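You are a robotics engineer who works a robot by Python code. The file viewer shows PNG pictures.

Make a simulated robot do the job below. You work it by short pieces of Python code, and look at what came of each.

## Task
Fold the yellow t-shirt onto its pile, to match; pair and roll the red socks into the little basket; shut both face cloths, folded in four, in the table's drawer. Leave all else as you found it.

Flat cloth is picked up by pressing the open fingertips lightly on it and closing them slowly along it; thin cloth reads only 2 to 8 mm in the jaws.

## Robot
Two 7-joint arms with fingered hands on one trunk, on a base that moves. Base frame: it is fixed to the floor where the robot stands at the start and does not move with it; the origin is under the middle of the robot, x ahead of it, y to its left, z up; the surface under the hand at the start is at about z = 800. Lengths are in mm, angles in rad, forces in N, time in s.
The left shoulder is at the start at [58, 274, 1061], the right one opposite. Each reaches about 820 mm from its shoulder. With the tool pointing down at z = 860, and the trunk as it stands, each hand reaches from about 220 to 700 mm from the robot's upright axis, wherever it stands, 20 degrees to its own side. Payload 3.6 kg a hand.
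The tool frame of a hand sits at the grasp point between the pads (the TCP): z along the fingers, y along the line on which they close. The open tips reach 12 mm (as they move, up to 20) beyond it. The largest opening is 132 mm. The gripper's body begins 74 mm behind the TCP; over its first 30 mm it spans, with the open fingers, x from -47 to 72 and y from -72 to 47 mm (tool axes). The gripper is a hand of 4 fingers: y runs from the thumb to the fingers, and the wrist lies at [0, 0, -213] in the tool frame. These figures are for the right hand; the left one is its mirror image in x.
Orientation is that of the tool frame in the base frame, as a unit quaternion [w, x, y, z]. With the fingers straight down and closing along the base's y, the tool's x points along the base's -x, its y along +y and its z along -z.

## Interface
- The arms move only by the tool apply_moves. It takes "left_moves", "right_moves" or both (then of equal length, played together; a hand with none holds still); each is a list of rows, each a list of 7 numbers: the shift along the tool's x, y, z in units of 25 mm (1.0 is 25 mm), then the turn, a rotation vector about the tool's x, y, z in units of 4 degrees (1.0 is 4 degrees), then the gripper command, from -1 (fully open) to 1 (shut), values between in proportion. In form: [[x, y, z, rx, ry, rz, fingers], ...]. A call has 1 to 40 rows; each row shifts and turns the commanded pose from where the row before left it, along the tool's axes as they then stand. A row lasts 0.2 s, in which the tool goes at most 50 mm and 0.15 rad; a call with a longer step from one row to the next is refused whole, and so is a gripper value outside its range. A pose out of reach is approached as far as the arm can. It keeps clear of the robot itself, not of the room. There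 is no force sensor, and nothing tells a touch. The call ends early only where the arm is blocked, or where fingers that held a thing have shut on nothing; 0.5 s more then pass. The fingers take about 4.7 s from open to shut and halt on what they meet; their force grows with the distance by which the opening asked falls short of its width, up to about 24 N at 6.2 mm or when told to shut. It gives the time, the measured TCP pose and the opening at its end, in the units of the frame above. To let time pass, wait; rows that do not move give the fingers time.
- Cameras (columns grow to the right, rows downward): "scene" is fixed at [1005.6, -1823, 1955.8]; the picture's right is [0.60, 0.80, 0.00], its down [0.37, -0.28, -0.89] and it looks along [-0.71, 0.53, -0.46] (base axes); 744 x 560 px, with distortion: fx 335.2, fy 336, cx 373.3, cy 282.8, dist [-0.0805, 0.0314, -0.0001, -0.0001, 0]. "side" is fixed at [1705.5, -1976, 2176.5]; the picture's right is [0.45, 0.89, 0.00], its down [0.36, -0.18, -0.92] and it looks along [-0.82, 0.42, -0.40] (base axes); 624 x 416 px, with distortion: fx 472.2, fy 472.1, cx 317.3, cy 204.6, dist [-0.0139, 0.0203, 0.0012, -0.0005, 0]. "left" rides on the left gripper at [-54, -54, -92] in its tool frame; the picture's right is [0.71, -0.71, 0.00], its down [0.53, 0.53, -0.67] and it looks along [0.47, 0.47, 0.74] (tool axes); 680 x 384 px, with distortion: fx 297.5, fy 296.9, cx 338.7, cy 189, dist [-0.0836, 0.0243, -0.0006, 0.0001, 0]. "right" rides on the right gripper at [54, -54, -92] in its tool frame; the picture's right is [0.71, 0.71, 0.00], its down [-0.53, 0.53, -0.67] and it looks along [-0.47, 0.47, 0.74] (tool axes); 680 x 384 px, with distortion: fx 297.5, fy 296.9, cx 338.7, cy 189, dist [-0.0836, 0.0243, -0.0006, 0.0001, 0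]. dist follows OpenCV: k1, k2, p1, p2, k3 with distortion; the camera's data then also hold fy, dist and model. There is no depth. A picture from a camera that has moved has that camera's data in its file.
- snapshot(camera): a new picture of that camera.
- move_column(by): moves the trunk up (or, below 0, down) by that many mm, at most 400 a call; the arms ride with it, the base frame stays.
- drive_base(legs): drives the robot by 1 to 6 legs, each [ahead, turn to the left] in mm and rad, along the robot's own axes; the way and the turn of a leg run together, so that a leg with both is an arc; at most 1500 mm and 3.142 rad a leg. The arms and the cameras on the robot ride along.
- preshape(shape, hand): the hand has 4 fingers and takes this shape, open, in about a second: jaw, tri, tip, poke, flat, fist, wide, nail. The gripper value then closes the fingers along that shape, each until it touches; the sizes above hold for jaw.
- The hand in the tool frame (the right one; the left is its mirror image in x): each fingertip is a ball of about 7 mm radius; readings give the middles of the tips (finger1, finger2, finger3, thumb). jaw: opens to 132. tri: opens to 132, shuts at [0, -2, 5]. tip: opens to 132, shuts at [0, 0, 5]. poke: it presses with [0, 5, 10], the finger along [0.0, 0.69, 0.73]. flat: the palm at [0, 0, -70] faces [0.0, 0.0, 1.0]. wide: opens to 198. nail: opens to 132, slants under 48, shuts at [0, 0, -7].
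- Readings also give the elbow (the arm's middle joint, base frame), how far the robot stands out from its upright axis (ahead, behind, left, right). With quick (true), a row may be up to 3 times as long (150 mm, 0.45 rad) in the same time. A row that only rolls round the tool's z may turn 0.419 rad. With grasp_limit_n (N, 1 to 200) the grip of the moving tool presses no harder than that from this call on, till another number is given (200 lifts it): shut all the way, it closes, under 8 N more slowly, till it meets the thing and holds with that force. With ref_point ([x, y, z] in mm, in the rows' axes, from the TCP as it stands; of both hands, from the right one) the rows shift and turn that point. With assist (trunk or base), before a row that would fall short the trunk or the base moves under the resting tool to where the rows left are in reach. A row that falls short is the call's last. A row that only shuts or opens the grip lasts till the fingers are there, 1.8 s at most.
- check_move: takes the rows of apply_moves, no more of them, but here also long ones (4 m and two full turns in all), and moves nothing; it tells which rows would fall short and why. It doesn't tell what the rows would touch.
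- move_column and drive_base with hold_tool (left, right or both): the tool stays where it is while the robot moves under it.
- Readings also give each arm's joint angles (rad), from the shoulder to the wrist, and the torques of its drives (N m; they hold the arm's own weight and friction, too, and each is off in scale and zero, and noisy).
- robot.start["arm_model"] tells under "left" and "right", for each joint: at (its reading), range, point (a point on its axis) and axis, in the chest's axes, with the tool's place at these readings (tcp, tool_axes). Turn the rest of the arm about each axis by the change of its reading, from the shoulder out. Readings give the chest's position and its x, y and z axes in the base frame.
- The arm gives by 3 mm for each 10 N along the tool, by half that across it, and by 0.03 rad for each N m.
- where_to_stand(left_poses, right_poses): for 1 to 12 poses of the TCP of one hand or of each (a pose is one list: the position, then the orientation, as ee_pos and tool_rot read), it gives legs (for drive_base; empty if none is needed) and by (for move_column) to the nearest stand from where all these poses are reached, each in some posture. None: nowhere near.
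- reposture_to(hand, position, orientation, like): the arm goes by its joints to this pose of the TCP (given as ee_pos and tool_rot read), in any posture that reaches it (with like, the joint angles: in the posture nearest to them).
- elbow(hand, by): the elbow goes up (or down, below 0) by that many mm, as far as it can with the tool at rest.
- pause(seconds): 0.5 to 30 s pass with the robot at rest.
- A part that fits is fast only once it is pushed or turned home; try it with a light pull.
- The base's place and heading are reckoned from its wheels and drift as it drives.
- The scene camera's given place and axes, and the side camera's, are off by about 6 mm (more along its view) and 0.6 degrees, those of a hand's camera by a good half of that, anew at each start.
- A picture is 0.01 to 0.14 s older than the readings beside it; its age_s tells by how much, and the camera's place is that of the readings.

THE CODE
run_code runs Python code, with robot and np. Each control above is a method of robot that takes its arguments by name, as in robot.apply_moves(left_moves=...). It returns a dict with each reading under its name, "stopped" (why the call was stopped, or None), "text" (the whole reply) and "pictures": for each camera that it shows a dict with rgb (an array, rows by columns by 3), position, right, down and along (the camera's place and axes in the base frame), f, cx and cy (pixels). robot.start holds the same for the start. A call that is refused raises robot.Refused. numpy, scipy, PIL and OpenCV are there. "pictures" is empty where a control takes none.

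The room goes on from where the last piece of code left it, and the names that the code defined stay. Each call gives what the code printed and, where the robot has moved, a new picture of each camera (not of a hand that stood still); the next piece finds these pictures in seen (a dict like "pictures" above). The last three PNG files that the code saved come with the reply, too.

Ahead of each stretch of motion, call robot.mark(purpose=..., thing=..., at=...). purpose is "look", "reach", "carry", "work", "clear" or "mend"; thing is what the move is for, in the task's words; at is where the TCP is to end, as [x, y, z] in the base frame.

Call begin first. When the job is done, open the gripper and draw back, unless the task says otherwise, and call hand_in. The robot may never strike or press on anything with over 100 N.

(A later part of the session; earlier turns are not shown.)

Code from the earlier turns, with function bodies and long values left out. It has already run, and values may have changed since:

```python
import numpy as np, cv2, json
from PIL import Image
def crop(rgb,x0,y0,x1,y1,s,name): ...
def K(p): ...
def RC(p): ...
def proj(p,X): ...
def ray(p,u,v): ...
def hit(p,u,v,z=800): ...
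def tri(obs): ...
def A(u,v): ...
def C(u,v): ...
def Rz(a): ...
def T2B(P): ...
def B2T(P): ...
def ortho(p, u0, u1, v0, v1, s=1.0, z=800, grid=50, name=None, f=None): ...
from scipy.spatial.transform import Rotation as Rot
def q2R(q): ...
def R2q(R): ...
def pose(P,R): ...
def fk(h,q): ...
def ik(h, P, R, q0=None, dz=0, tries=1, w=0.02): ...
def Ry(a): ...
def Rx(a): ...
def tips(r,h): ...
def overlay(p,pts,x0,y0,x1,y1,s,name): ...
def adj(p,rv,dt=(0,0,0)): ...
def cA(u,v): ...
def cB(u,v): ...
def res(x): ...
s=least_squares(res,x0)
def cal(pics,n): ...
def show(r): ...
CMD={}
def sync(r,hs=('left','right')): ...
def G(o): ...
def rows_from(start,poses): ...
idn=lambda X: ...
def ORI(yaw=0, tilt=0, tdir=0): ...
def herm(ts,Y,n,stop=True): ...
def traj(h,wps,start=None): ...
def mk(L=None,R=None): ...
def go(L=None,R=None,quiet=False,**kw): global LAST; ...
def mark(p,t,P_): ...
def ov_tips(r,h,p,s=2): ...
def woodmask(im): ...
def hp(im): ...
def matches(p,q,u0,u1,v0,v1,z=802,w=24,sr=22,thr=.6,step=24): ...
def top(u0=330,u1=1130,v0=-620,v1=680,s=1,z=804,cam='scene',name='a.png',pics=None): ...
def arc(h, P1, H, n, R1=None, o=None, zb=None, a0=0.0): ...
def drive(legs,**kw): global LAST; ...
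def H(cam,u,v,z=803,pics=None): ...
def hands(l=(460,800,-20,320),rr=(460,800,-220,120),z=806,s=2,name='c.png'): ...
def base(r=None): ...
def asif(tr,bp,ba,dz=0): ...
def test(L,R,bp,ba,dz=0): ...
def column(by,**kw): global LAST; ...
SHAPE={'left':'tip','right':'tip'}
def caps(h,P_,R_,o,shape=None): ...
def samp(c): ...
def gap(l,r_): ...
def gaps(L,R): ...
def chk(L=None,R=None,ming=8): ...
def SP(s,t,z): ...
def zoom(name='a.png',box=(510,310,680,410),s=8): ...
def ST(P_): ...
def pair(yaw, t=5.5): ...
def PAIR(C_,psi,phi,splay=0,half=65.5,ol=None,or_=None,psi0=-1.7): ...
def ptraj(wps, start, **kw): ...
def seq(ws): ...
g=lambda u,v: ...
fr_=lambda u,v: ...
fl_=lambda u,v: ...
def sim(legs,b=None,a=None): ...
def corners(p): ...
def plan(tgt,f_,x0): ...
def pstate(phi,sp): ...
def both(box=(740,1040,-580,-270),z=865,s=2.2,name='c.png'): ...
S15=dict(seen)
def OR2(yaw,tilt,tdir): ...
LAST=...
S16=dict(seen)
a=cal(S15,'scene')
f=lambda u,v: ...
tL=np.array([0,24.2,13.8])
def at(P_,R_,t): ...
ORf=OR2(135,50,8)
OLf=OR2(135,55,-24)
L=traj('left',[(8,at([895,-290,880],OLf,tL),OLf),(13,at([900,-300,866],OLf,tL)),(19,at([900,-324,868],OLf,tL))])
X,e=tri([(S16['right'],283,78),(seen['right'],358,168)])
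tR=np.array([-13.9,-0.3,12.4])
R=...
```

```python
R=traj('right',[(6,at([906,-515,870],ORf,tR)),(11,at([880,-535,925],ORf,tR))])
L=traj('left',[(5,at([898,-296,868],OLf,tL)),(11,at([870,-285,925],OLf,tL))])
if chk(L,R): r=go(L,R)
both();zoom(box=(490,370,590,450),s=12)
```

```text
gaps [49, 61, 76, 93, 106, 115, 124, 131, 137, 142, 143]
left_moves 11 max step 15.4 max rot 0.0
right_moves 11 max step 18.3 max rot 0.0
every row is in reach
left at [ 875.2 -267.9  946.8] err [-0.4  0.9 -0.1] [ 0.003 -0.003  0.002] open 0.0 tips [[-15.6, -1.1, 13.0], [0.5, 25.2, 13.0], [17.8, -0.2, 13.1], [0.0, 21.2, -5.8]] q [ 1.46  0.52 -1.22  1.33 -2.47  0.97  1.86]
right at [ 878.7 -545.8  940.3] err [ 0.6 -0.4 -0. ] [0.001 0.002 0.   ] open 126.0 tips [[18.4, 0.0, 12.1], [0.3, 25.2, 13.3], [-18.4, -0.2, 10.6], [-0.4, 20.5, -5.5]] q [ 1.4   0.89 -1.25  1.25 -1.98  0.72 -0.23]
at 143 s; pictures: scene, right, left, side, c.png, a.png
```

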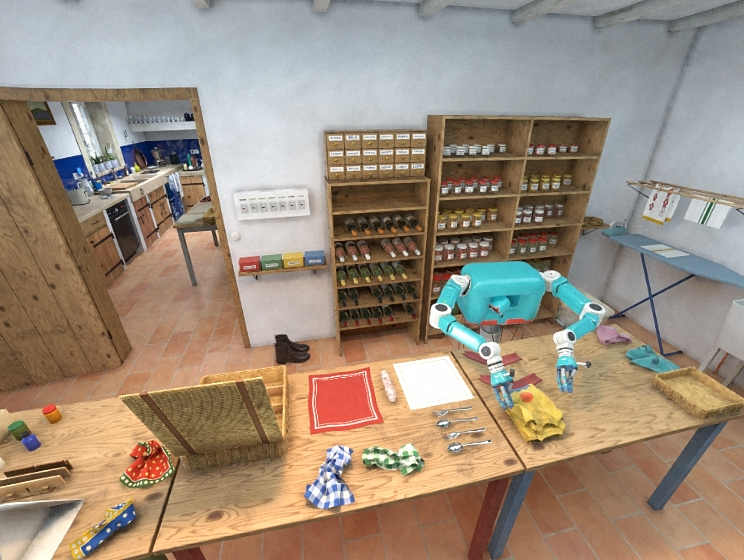

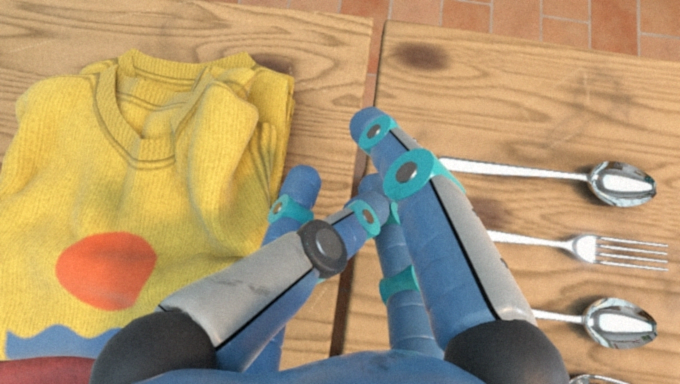

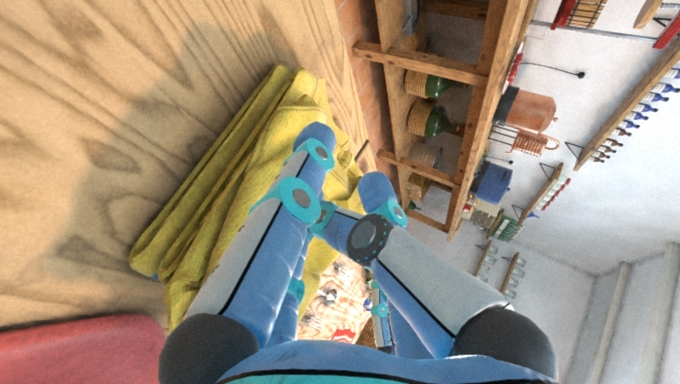

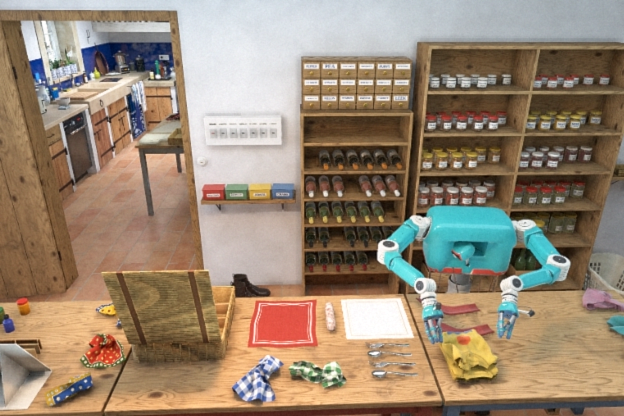

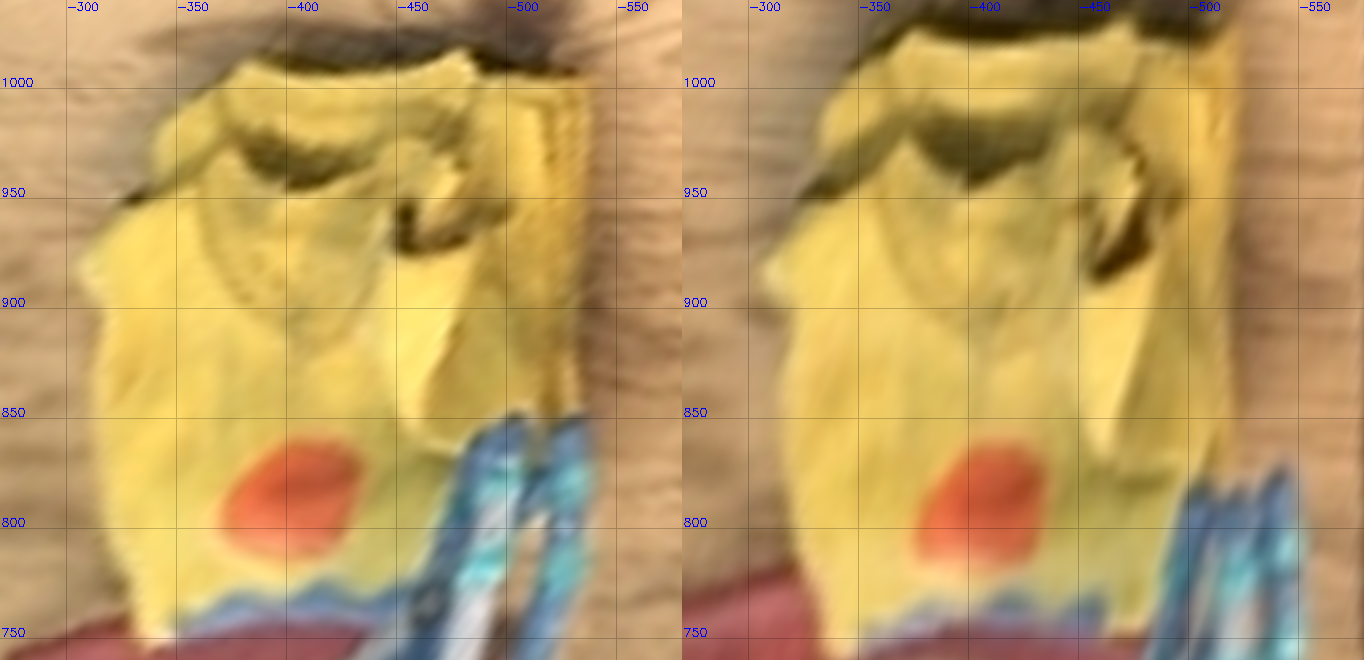

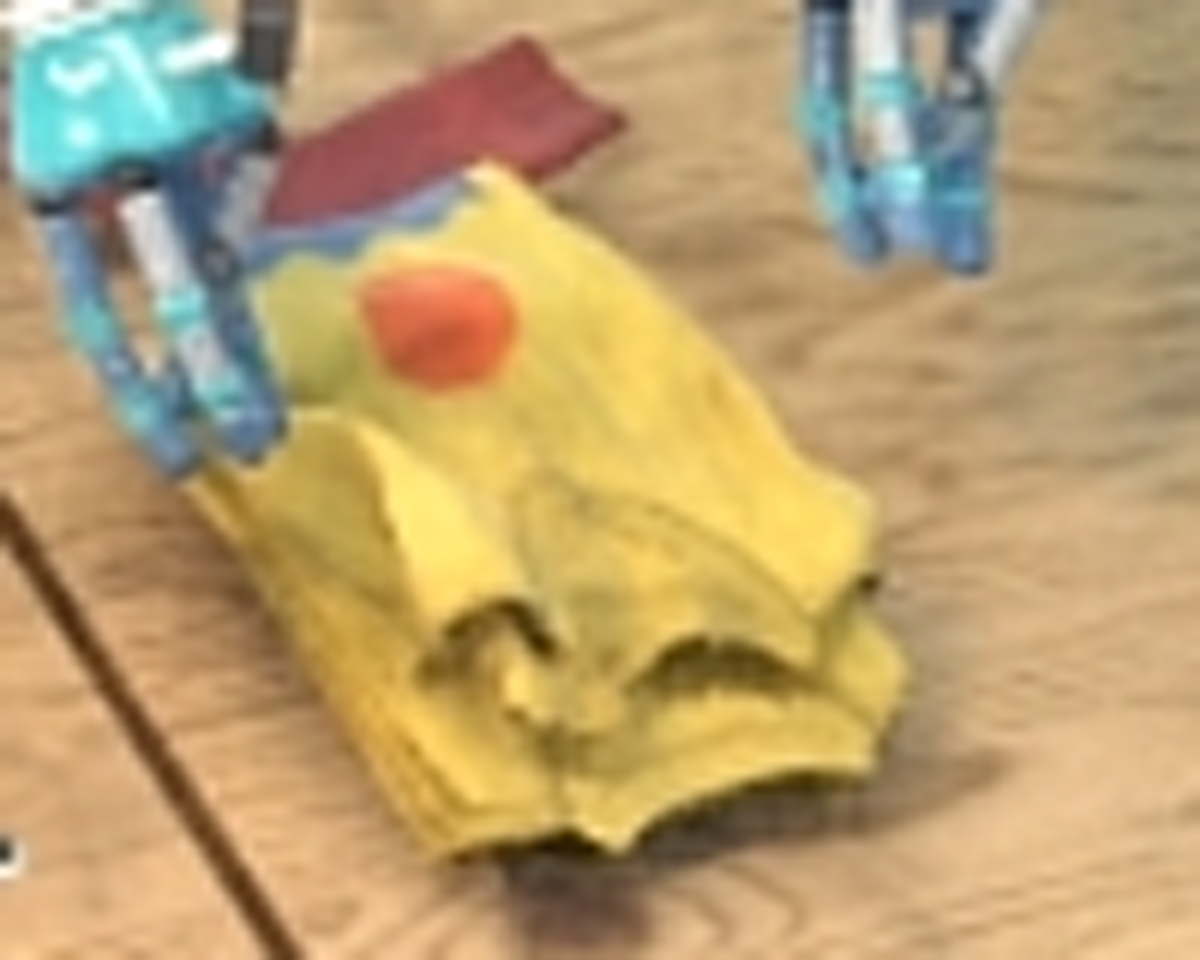

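```python
S18=dict(seen)
crop(seen['right']['rgb'],0,30,340,330,3.5,'a.png')
a=cal(seen,'scene');f=lambda u,v:(490+u/12-.5,370+v/12-.5)
for n,p,q in [('ridge far end',(500,598),(218,85)),('ridge near',(368,422),(222,205)),('neck',(545,470),(140,170)),('sun',(438,325),(106,270)),('L neck pt',(815,668),(122,57))]:
    X,e=tri([(a,*f(*p)),(seen['right'],*q)]);print(n,B2T(X).round(),np.round(e,1))
ortho(seen['right'],740,1040,-580,-280,3,z=870,name='c.png');
```

```text
ridge far end [ 936. -466.  886.] [4.7 4.7]
ridge near [ 865. -478.  891.] [3. 3.]
neck [ 879. -408.  865.] [0.1 0.1]
sun [ 810. -400.  863.] [1.8 1.8]
L neck pt [ 967. -362.  854.] [0.5 0.5]
at 143 s; pictures: a.png, c.png
```

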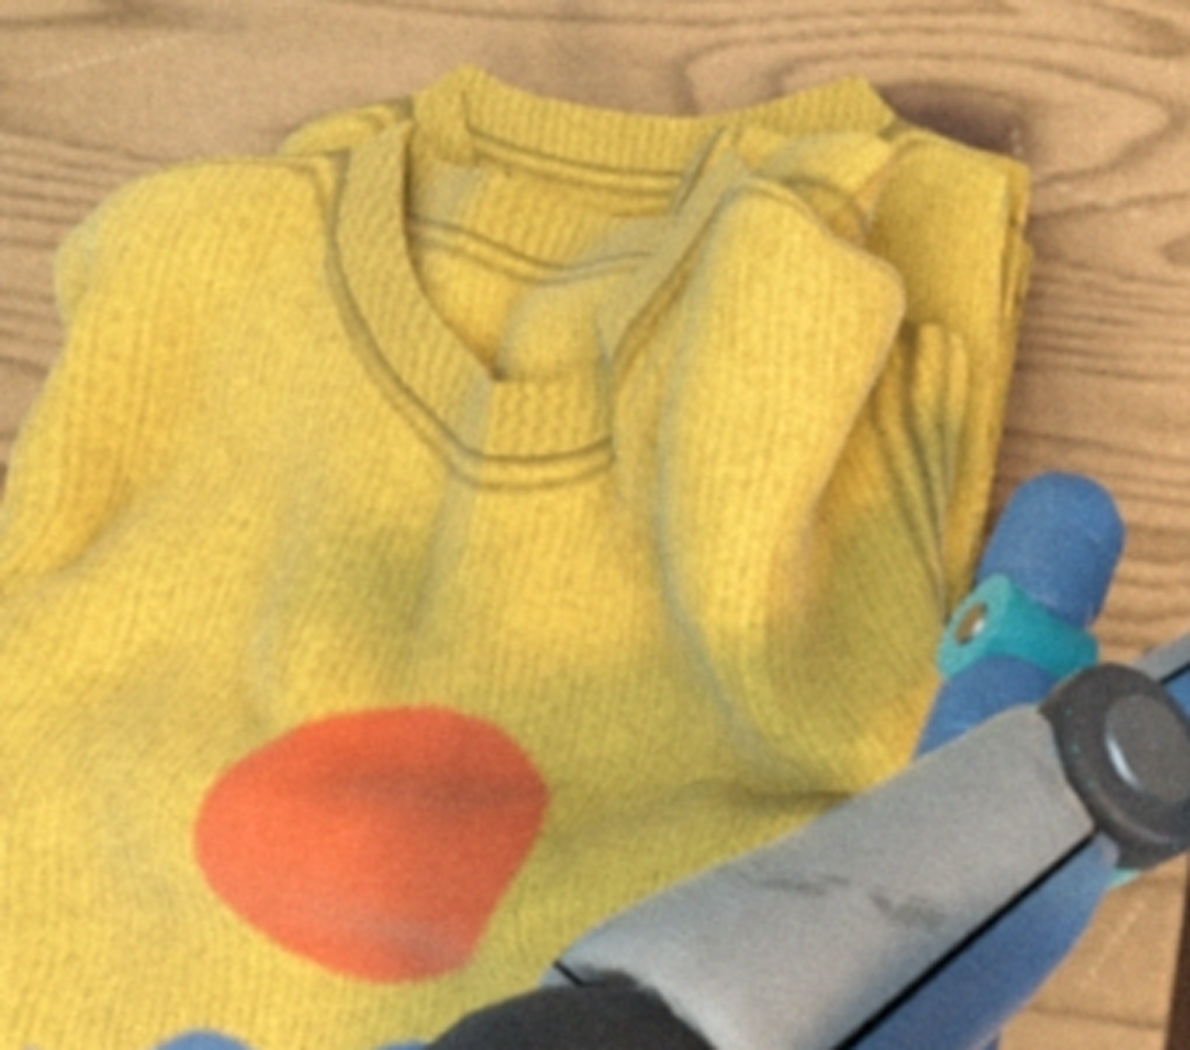

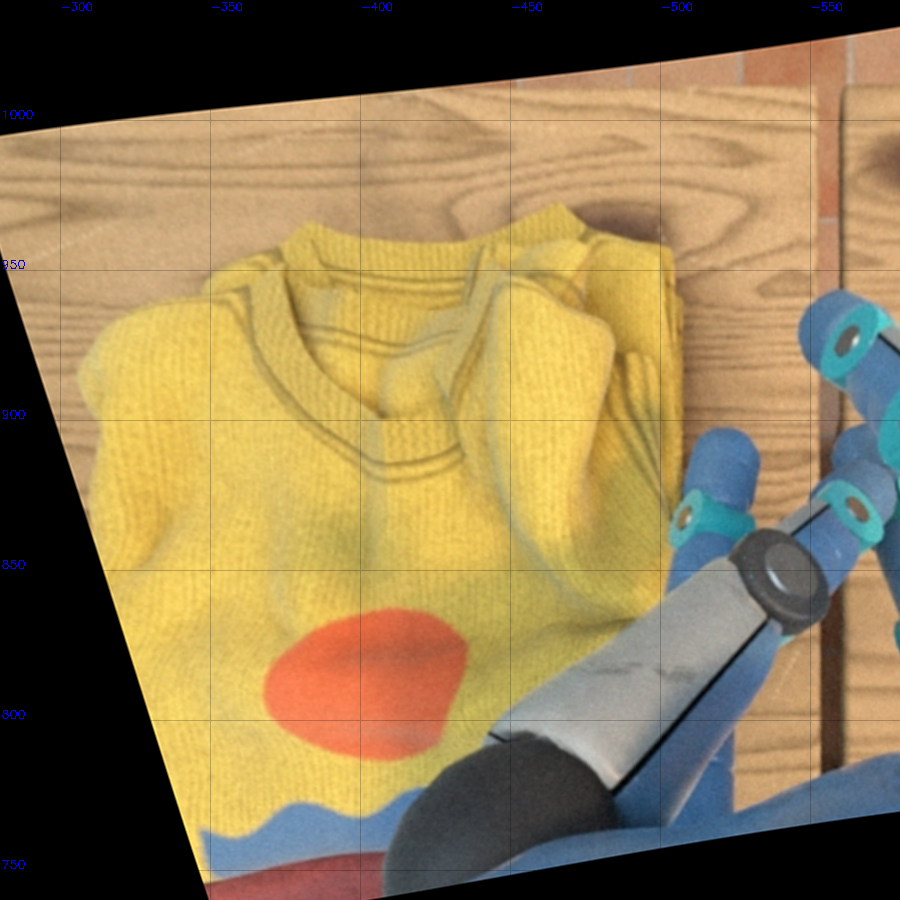

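```python
tR=np.array([0.3,25.2,13.3]);tL=np.array([0.5,25.2,13.0])
ORg=OR2(135,54,6);OLg=OR2(135,60,-28)
R=traj('right',[(6,at([882,-440,905],ORg,tR),ORg),(9,at([884,-442,881],ORg,tR)),(15,at([903,-482,868],ORg,tR)),(20,at([932,-490,862],ORg,tR)),(24,at([928,-500,905],ORg,tR))])
L=traj('left',[(6,at([862,-335,905],OLg,tL),OLg),(9,at([865,-345,880],OLg,tL)),(13,at([872,-348,860],OLg,tL)),(20,at([914,-350,858],OLg,tL)),(24,at([908,-335,905],OLg,tL))])
if chk(L,R): r=go(L,R)
both();zoom(box=(490,370,590,450),s=12)
```

```text
gaps [131, 102, 64, 27, 1, -5, -6, -7, -6, -3, 2, 8, 12, 15, 16, 15, 15, 15, 16, 18, 22, 29, 36, 39]
left_moves 24 max step 17.1 max rot 0.027
right_moves 24 max step 29.8 max rot 0.019
every row is in reach
at 143 s; pictures: scene, side, c.png, a.png
```

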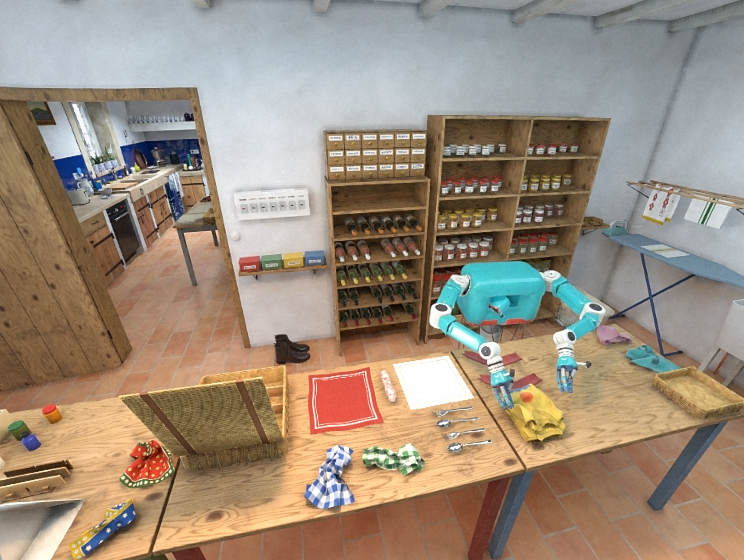

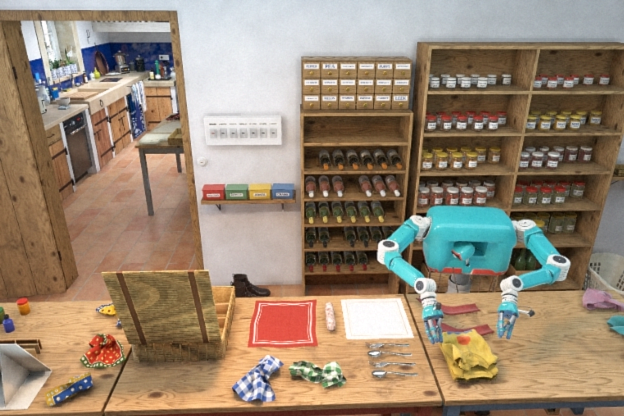

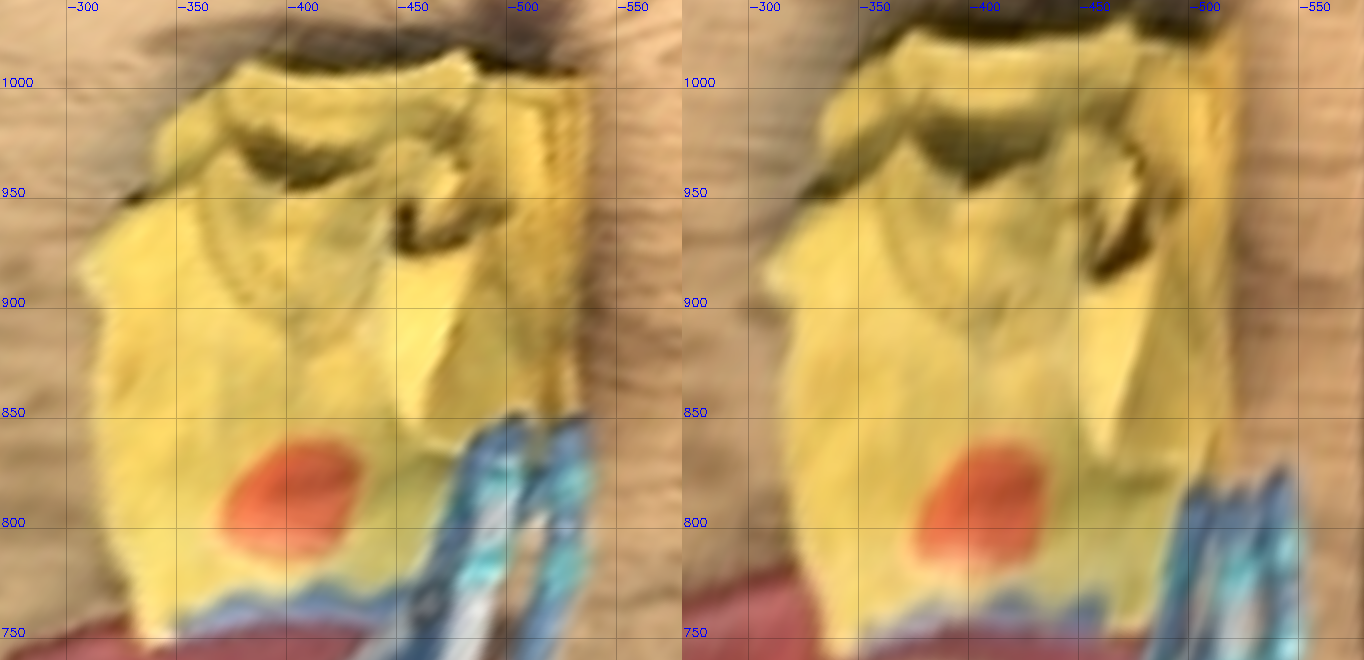

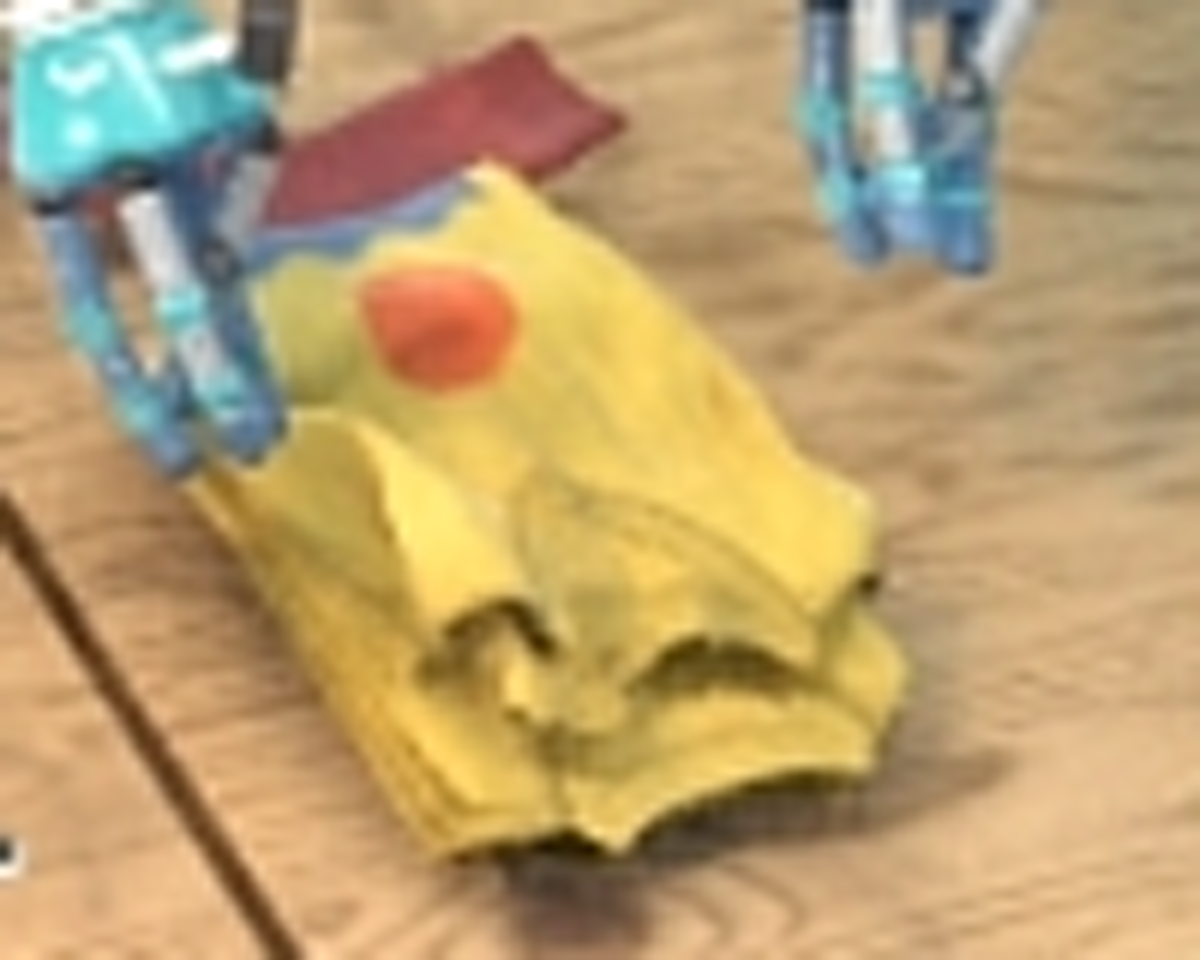

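```python
_caps=caps
def caps(h,P_,R_,o,shape=None):
    shape=shape or SHAPE[h]
    return _caps(h,P_,R_,40,'jaw') if shape=='flat' else _caps(h,P_,R_,o,shape)
SHAPE['left']=SHAPE['right']='flat'
if chk(L,R): r=go(L,R)
both();zoom(box=(490,370,590,450),s=12)
```

```text
gaps [183, 154, 115, 76, 46, 32, 28, 25, 25, 28, 34, 42, 50, 57, 59, 60, 61, 62, 63, 65, 70, 78, 86, 89]
left_moves 24 max step 17.1 max rot 0.027
right_moves 24 max step 29.8 max rot 0.019
every row is in reach
left at [ 913.9 -317.2  926.6] err [-0.4  0.6 -0. ] [-0.     0.001 -0.001] open 0.0 tips [[-17.1, -0.3, 13.5], [-0.4, 26.1, 14.3], [17.8, -0.2, 13.1], [-0.2, 19.7, -5.3]] q [ 1.48  0.33 -1.28  0.97 -2.49  0.69  1.78]
right at [ 926.1 -482.7  927.4] err [ 0.4 -0.6  0.3] [-0.     0.003  0.002] open 126.0 tips [[18.4, 0.0, 12.1], [0.3, 25.4, 14.4], [-18.4, -0.2, 10.6], [-0.1, 19.5, -5.0]] q [ 1.44  0.64 -1.29  1.   -2.13  0.65 -0.11]
at 148 s; pictures: scene, right, left, side, c.png, a.png
```

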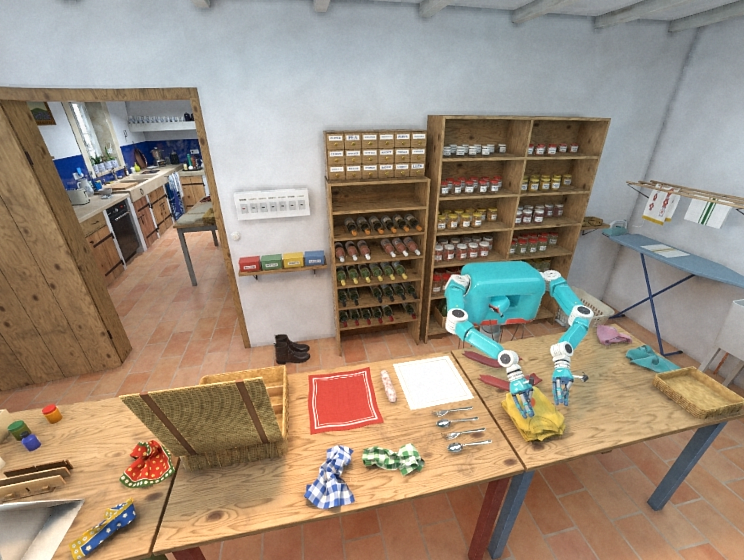

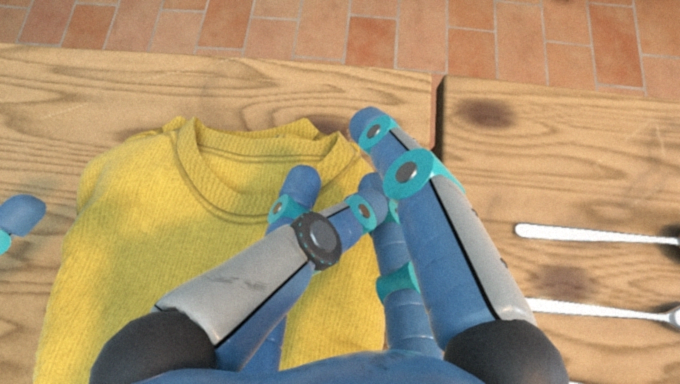

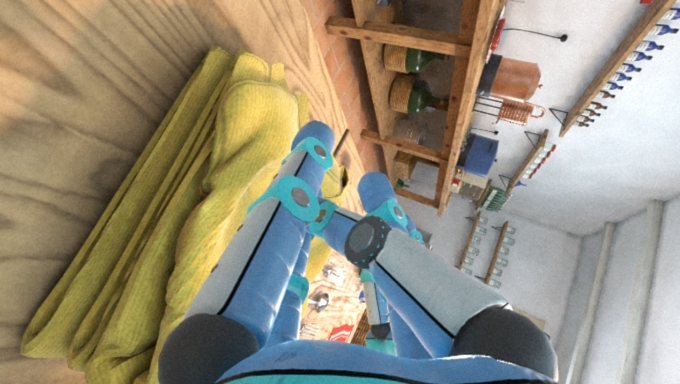

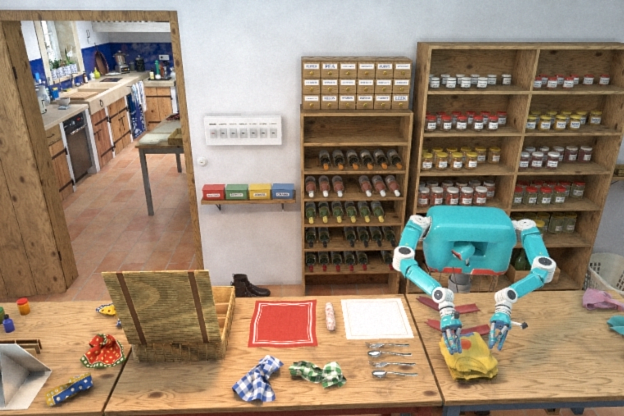

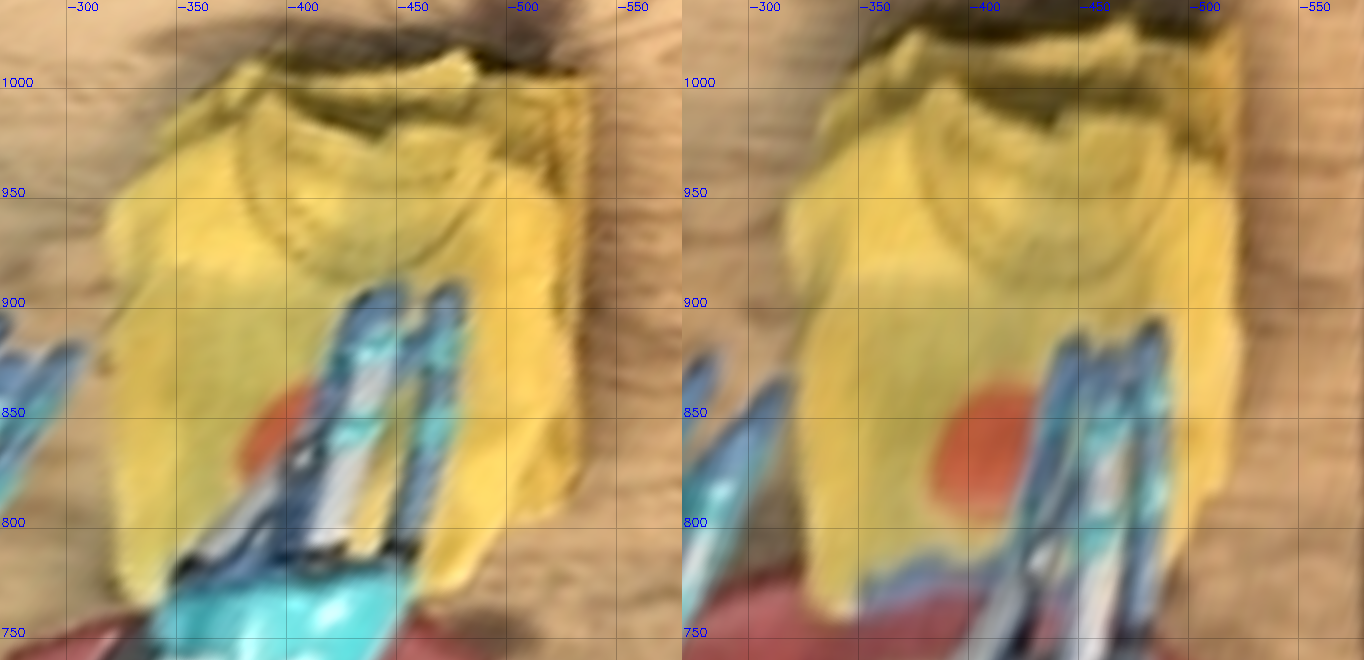

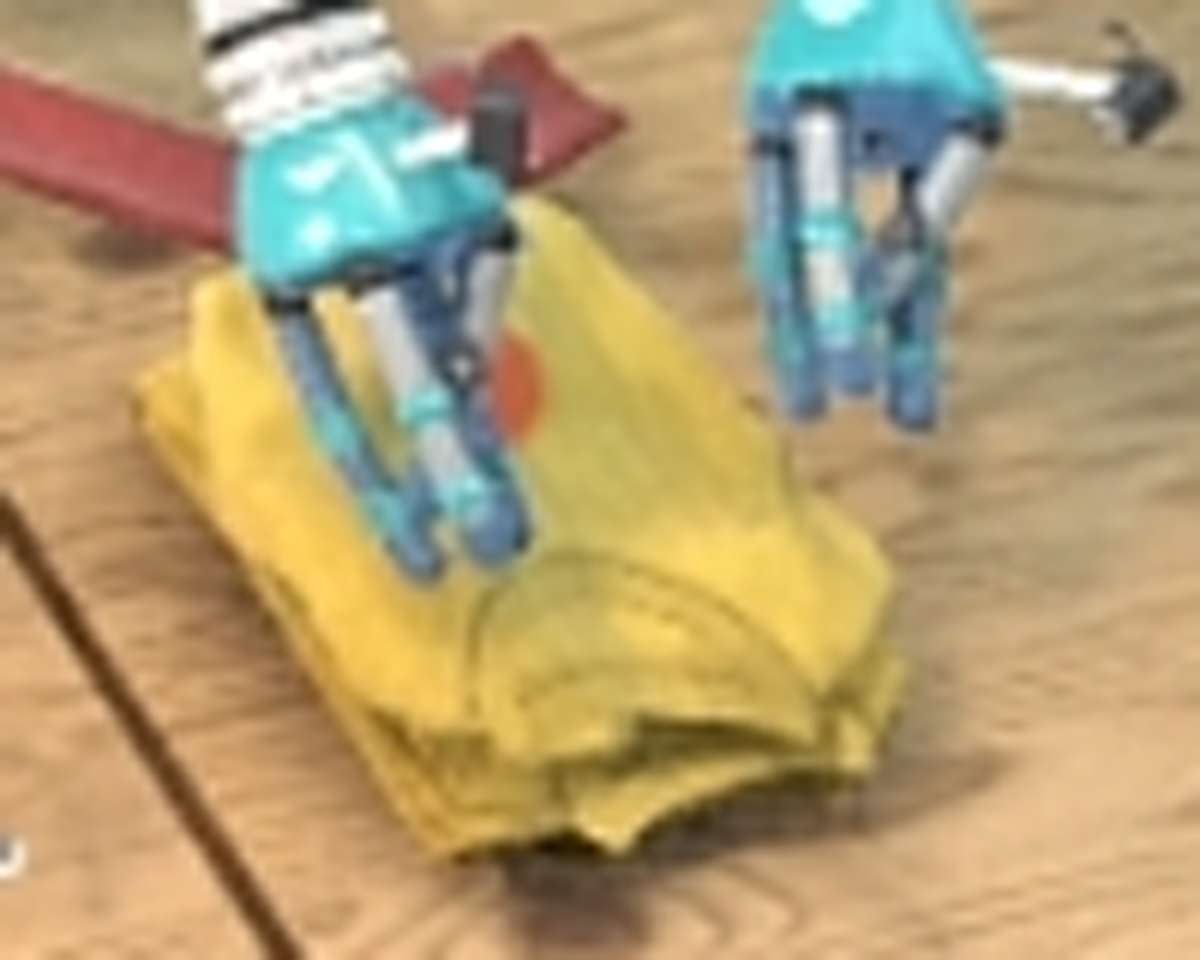

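```python
mark('reach','red socks',[668,-252,815])
r=drive([[-100,0]])
L=traj('left',[(5,[790,-285,965]),(13,[668,-252,940],ORI(60))])
R=traj('right',[(5,[790,-475,965]),(13,[628,-478,940],ORI(92))])
if chk(L,R):
    r=go(L,R)
    for h in ('left','right'):
        r=robot.preshape(shape='jaw',hand=h);SHAPE[h]='jaw';CMD[h][2]=132
    LAST=r
both();P_=hands((380,800,-560,-180),(380,800,-560,-180),z=810,s=1.7,name='b.png')
```

```text
t 150.2 stopped None base [1.2, -213.8, -0.554] T [  87.4 -195.1]
left [ 814.7 -303.4  926.6] z [ 0.77 -0.41 -0.5 ] y [-0.64 -0.46 -0.61] open 0.0 flat q [1.482, 0.328, -1.276, 0.965, -2.491, 0.691, 1.782] elb [ 484.   19. 1062.]
right [ 827.2 -468.4  927.5] z [ 0.8   0.09 -0.59] y [-0.34 -0.75 -0.57] open 126.0 flat q [1.445, 0.641, -1.286, 0.998, -2.129, 0.653, -0.106] elb [ 390. -599. 1080.]
gaps 92.0
left_moves 13 max step 22.3 max rot 0.248
right_moves 13 max step 28.3 max rot 0.236
every row is in reach
Traceback (most recent call last):
  File "code77", line 7, in <module>
    r=go(L,R)
  File "code12", line 36, in go
    r=robot.apply_moves(**mk(L,R),**kw);LAST=r;LOG.append(r)
Refused: row 8 steps farther than a row can; nothing moved
at 150 s; pictures: scene, right, left, side
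```

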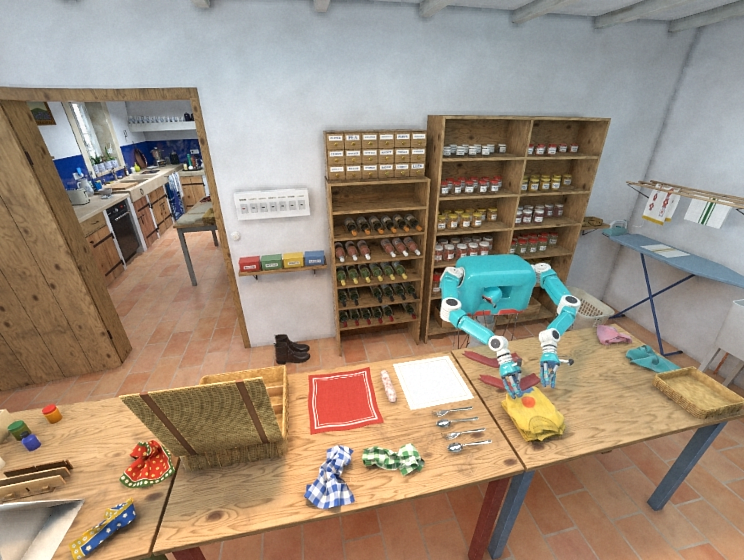

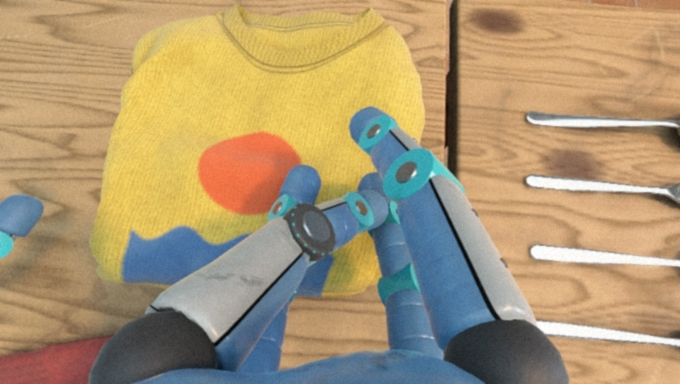

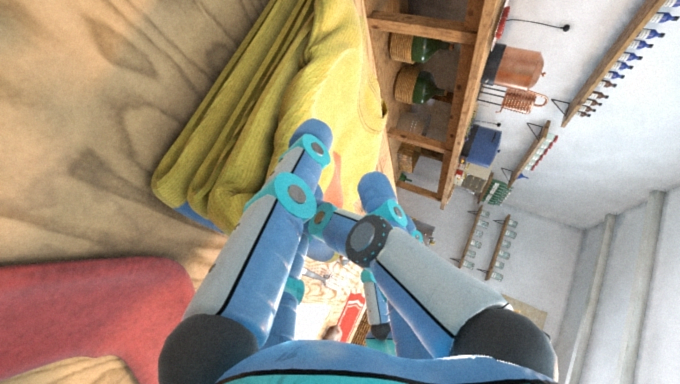

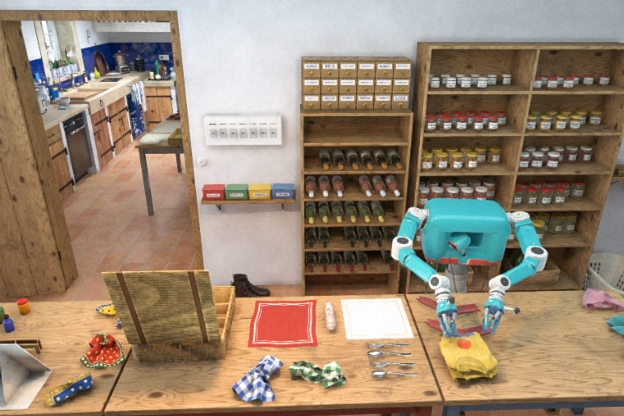

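```python
import inspect
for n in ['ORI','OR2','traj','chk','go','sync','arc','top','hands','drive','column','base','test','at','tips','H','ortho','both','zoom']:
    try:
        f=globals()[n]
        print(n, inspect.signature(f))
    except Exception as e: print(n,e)
print(CMD, SHAPE, base())
print({k:(v if not isinstance(v,(dict,)) else '...') for k,v in LAST.items() if k not in('text','pictures')})
top(330,1100,-580,570,1.0,805,'a.png')
from PIL import Image
s=robot.snapshot(camera='scene')
Image.fromarray(s['pictures']['scene']['rgb']).resize((1488,1120),Image.LANCZOS).save('b.png')
```

```text
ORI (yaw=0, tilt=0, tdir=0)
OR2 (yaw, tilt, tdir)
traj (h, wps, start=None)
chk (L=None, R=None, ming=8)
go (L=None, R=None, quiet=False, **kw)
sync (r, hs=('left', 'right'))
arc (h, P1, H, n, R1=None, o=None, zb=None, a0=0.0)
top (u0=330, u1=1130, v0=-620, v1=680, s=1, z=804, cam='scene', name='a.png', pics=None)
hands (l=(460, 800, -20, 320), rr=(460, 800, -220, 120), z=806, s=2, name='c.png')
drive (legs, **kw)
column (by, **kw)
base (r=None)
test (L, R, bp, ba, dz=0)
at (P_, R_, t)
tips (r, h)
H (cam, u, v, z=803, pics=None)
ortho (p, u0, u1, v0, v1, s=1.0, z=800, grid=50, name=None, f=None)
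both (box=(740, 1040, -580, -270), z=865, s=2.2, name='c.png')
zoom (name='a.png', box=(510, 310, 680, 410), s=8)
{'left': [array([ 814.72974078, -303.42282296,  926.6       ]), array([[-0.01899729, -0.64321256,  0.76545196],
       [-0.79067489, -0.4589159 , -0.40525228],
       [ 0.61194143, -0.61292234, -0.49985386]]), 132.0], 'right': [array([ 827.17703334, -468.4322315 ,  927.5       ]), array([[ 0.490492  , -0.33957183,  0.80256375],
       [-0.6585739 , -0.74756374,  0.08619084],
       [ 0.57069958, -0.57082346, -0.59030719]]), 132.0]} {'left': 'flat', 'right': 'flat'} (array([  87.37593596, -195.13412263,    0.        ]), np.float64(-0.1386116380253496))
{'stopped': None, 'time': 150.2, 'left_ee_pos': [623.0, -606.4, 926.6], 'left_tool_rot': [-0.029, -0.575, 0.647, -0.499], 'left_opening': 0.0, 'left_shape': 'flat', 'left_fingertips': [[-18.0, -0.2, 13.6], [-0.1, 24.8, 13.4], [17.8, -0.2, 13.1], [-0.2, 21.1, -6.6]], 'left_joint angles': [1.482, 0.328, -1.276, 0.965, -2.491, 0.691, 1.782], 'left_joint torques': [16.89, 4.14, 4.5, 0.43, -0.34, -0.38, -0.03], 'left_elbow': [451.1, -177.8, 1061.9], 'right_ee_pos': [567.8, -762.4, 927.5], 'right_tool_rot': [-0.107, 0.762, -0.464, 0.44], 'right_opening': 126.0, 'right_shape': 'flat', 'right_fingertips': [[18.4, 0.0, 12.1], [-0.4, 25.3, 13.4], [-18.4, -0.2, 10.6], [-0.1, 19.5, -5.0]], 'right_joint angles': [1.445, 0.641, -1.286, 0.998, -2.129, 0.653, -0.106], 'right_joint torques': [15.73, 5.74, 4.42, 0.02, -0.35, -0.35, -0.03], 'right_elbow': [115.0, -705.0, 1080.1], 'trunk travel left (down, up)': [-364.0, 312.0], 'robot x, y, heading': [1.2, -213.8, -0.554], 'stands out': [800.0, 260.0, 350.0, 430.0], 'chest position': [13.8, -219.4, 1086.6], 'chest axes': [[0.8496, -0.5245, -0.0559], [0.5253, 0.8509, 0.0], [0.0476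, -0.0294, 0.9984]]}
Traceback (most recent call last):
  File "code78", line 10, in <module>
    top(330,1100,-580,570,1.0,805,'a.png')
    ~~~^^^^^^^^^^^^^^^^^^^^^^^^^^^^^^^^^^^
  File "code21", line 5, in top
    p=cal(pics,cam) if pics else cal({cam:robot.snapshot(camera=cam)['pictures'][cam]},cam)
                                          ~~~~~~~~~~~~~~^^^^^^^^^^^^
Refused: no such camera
at 150 s; pictures: none, as the robot has not moved
```

```python
top(330,1100,-580,570,1.0,805,name='a.png')
from PIL import Image
s=robot.snapshot(camera='scene')
Image.fromarray(s['pictures']['scene']['rgb']).resize((1488,1120),Image.LANCZOS).save('b.png')
s=robot.snapshot(camera='side')
Image.fromarray(s['pictures']['side']['rgb']).resize((1248,832),Image.LANCZOS).save('c.png')
print(B2T(CMD['left'][0]),B2T(CMD['right'][0]))
```

```text
[867.88970602  51.16070938 926.6       ] [945.86724736 -94.79319789 927.5       ]
at 150 s; pictures: a.png, b.png, c.png
```

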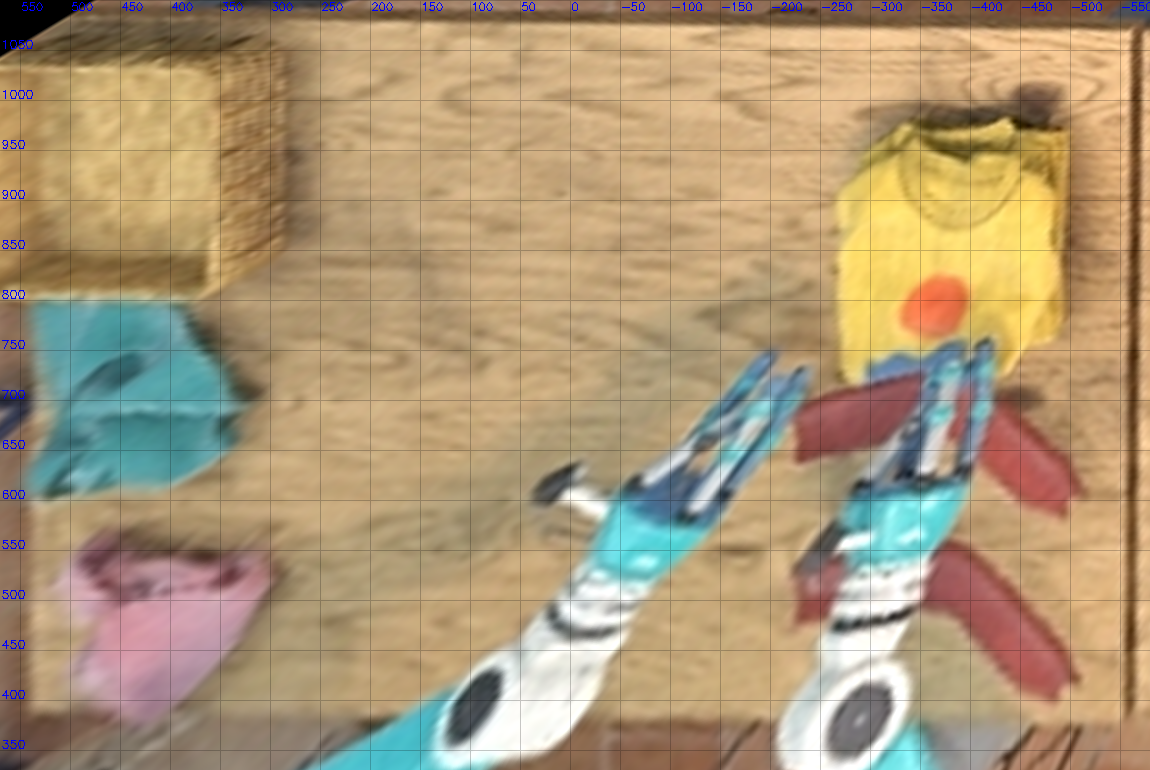

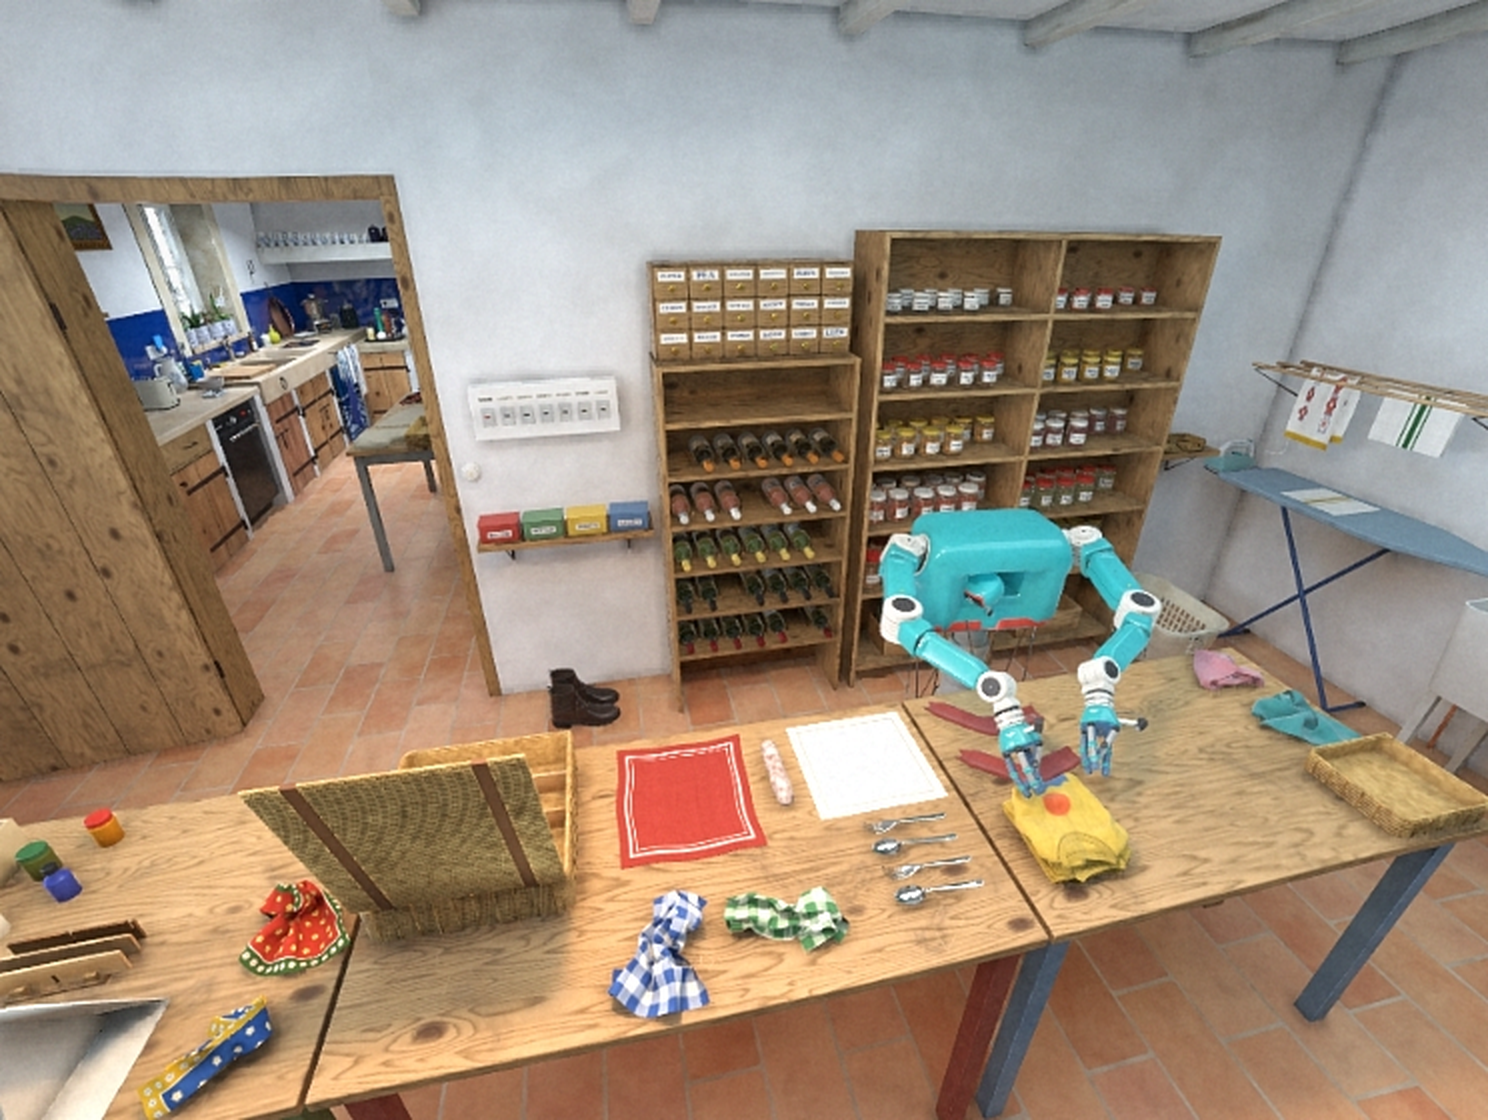

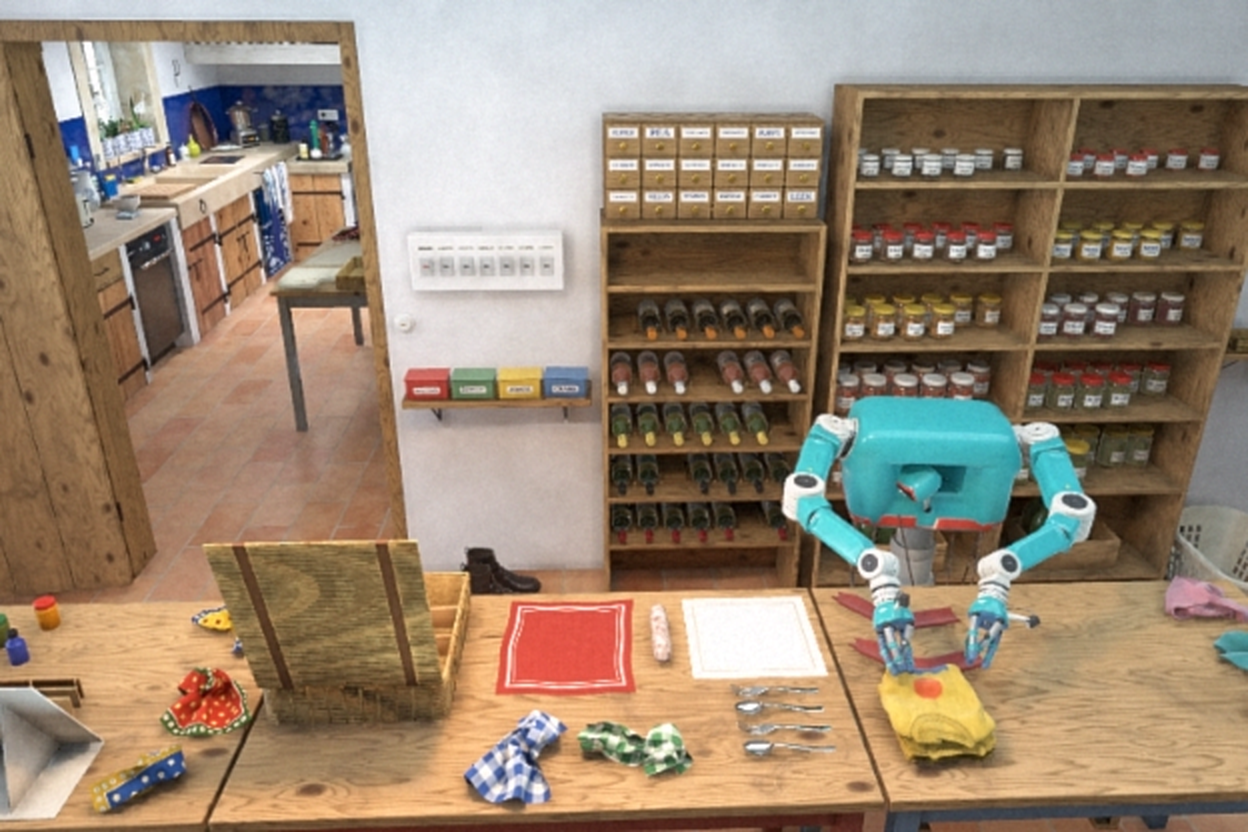

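```python
mark('reach','red socks',[628,-478,925])
def slerp(R0,R1,w): return Rot.from_rotvec(Rot.from_matrix(R1@R0.T).as_rotvec()*w).as_matrix()@R0
RL=OR2(-165+75,4,-75); RR=ORI(137)
RL=ORI(-165,4,-75); RR=ORI(137,3,47)
L=traj('left',[(4,[795,-293,950],slerp(CMD['left'][1],RL,0.2)),(13,[676,-259,915],RL)])
R=traj('right',[(4,[800,-472,952],slerp(CMD['right'][1],RR,0.2)),(13,[628,-478,915],RR)])
print(chk(L,R))
```

```text
gaps 91.0
left_moves 13 max step 19.6 max rot 0.222
right_moves 13 max step 26.9 max rot 0.109
every row is in reach
True
at 150 s; pictures: scene, side
```

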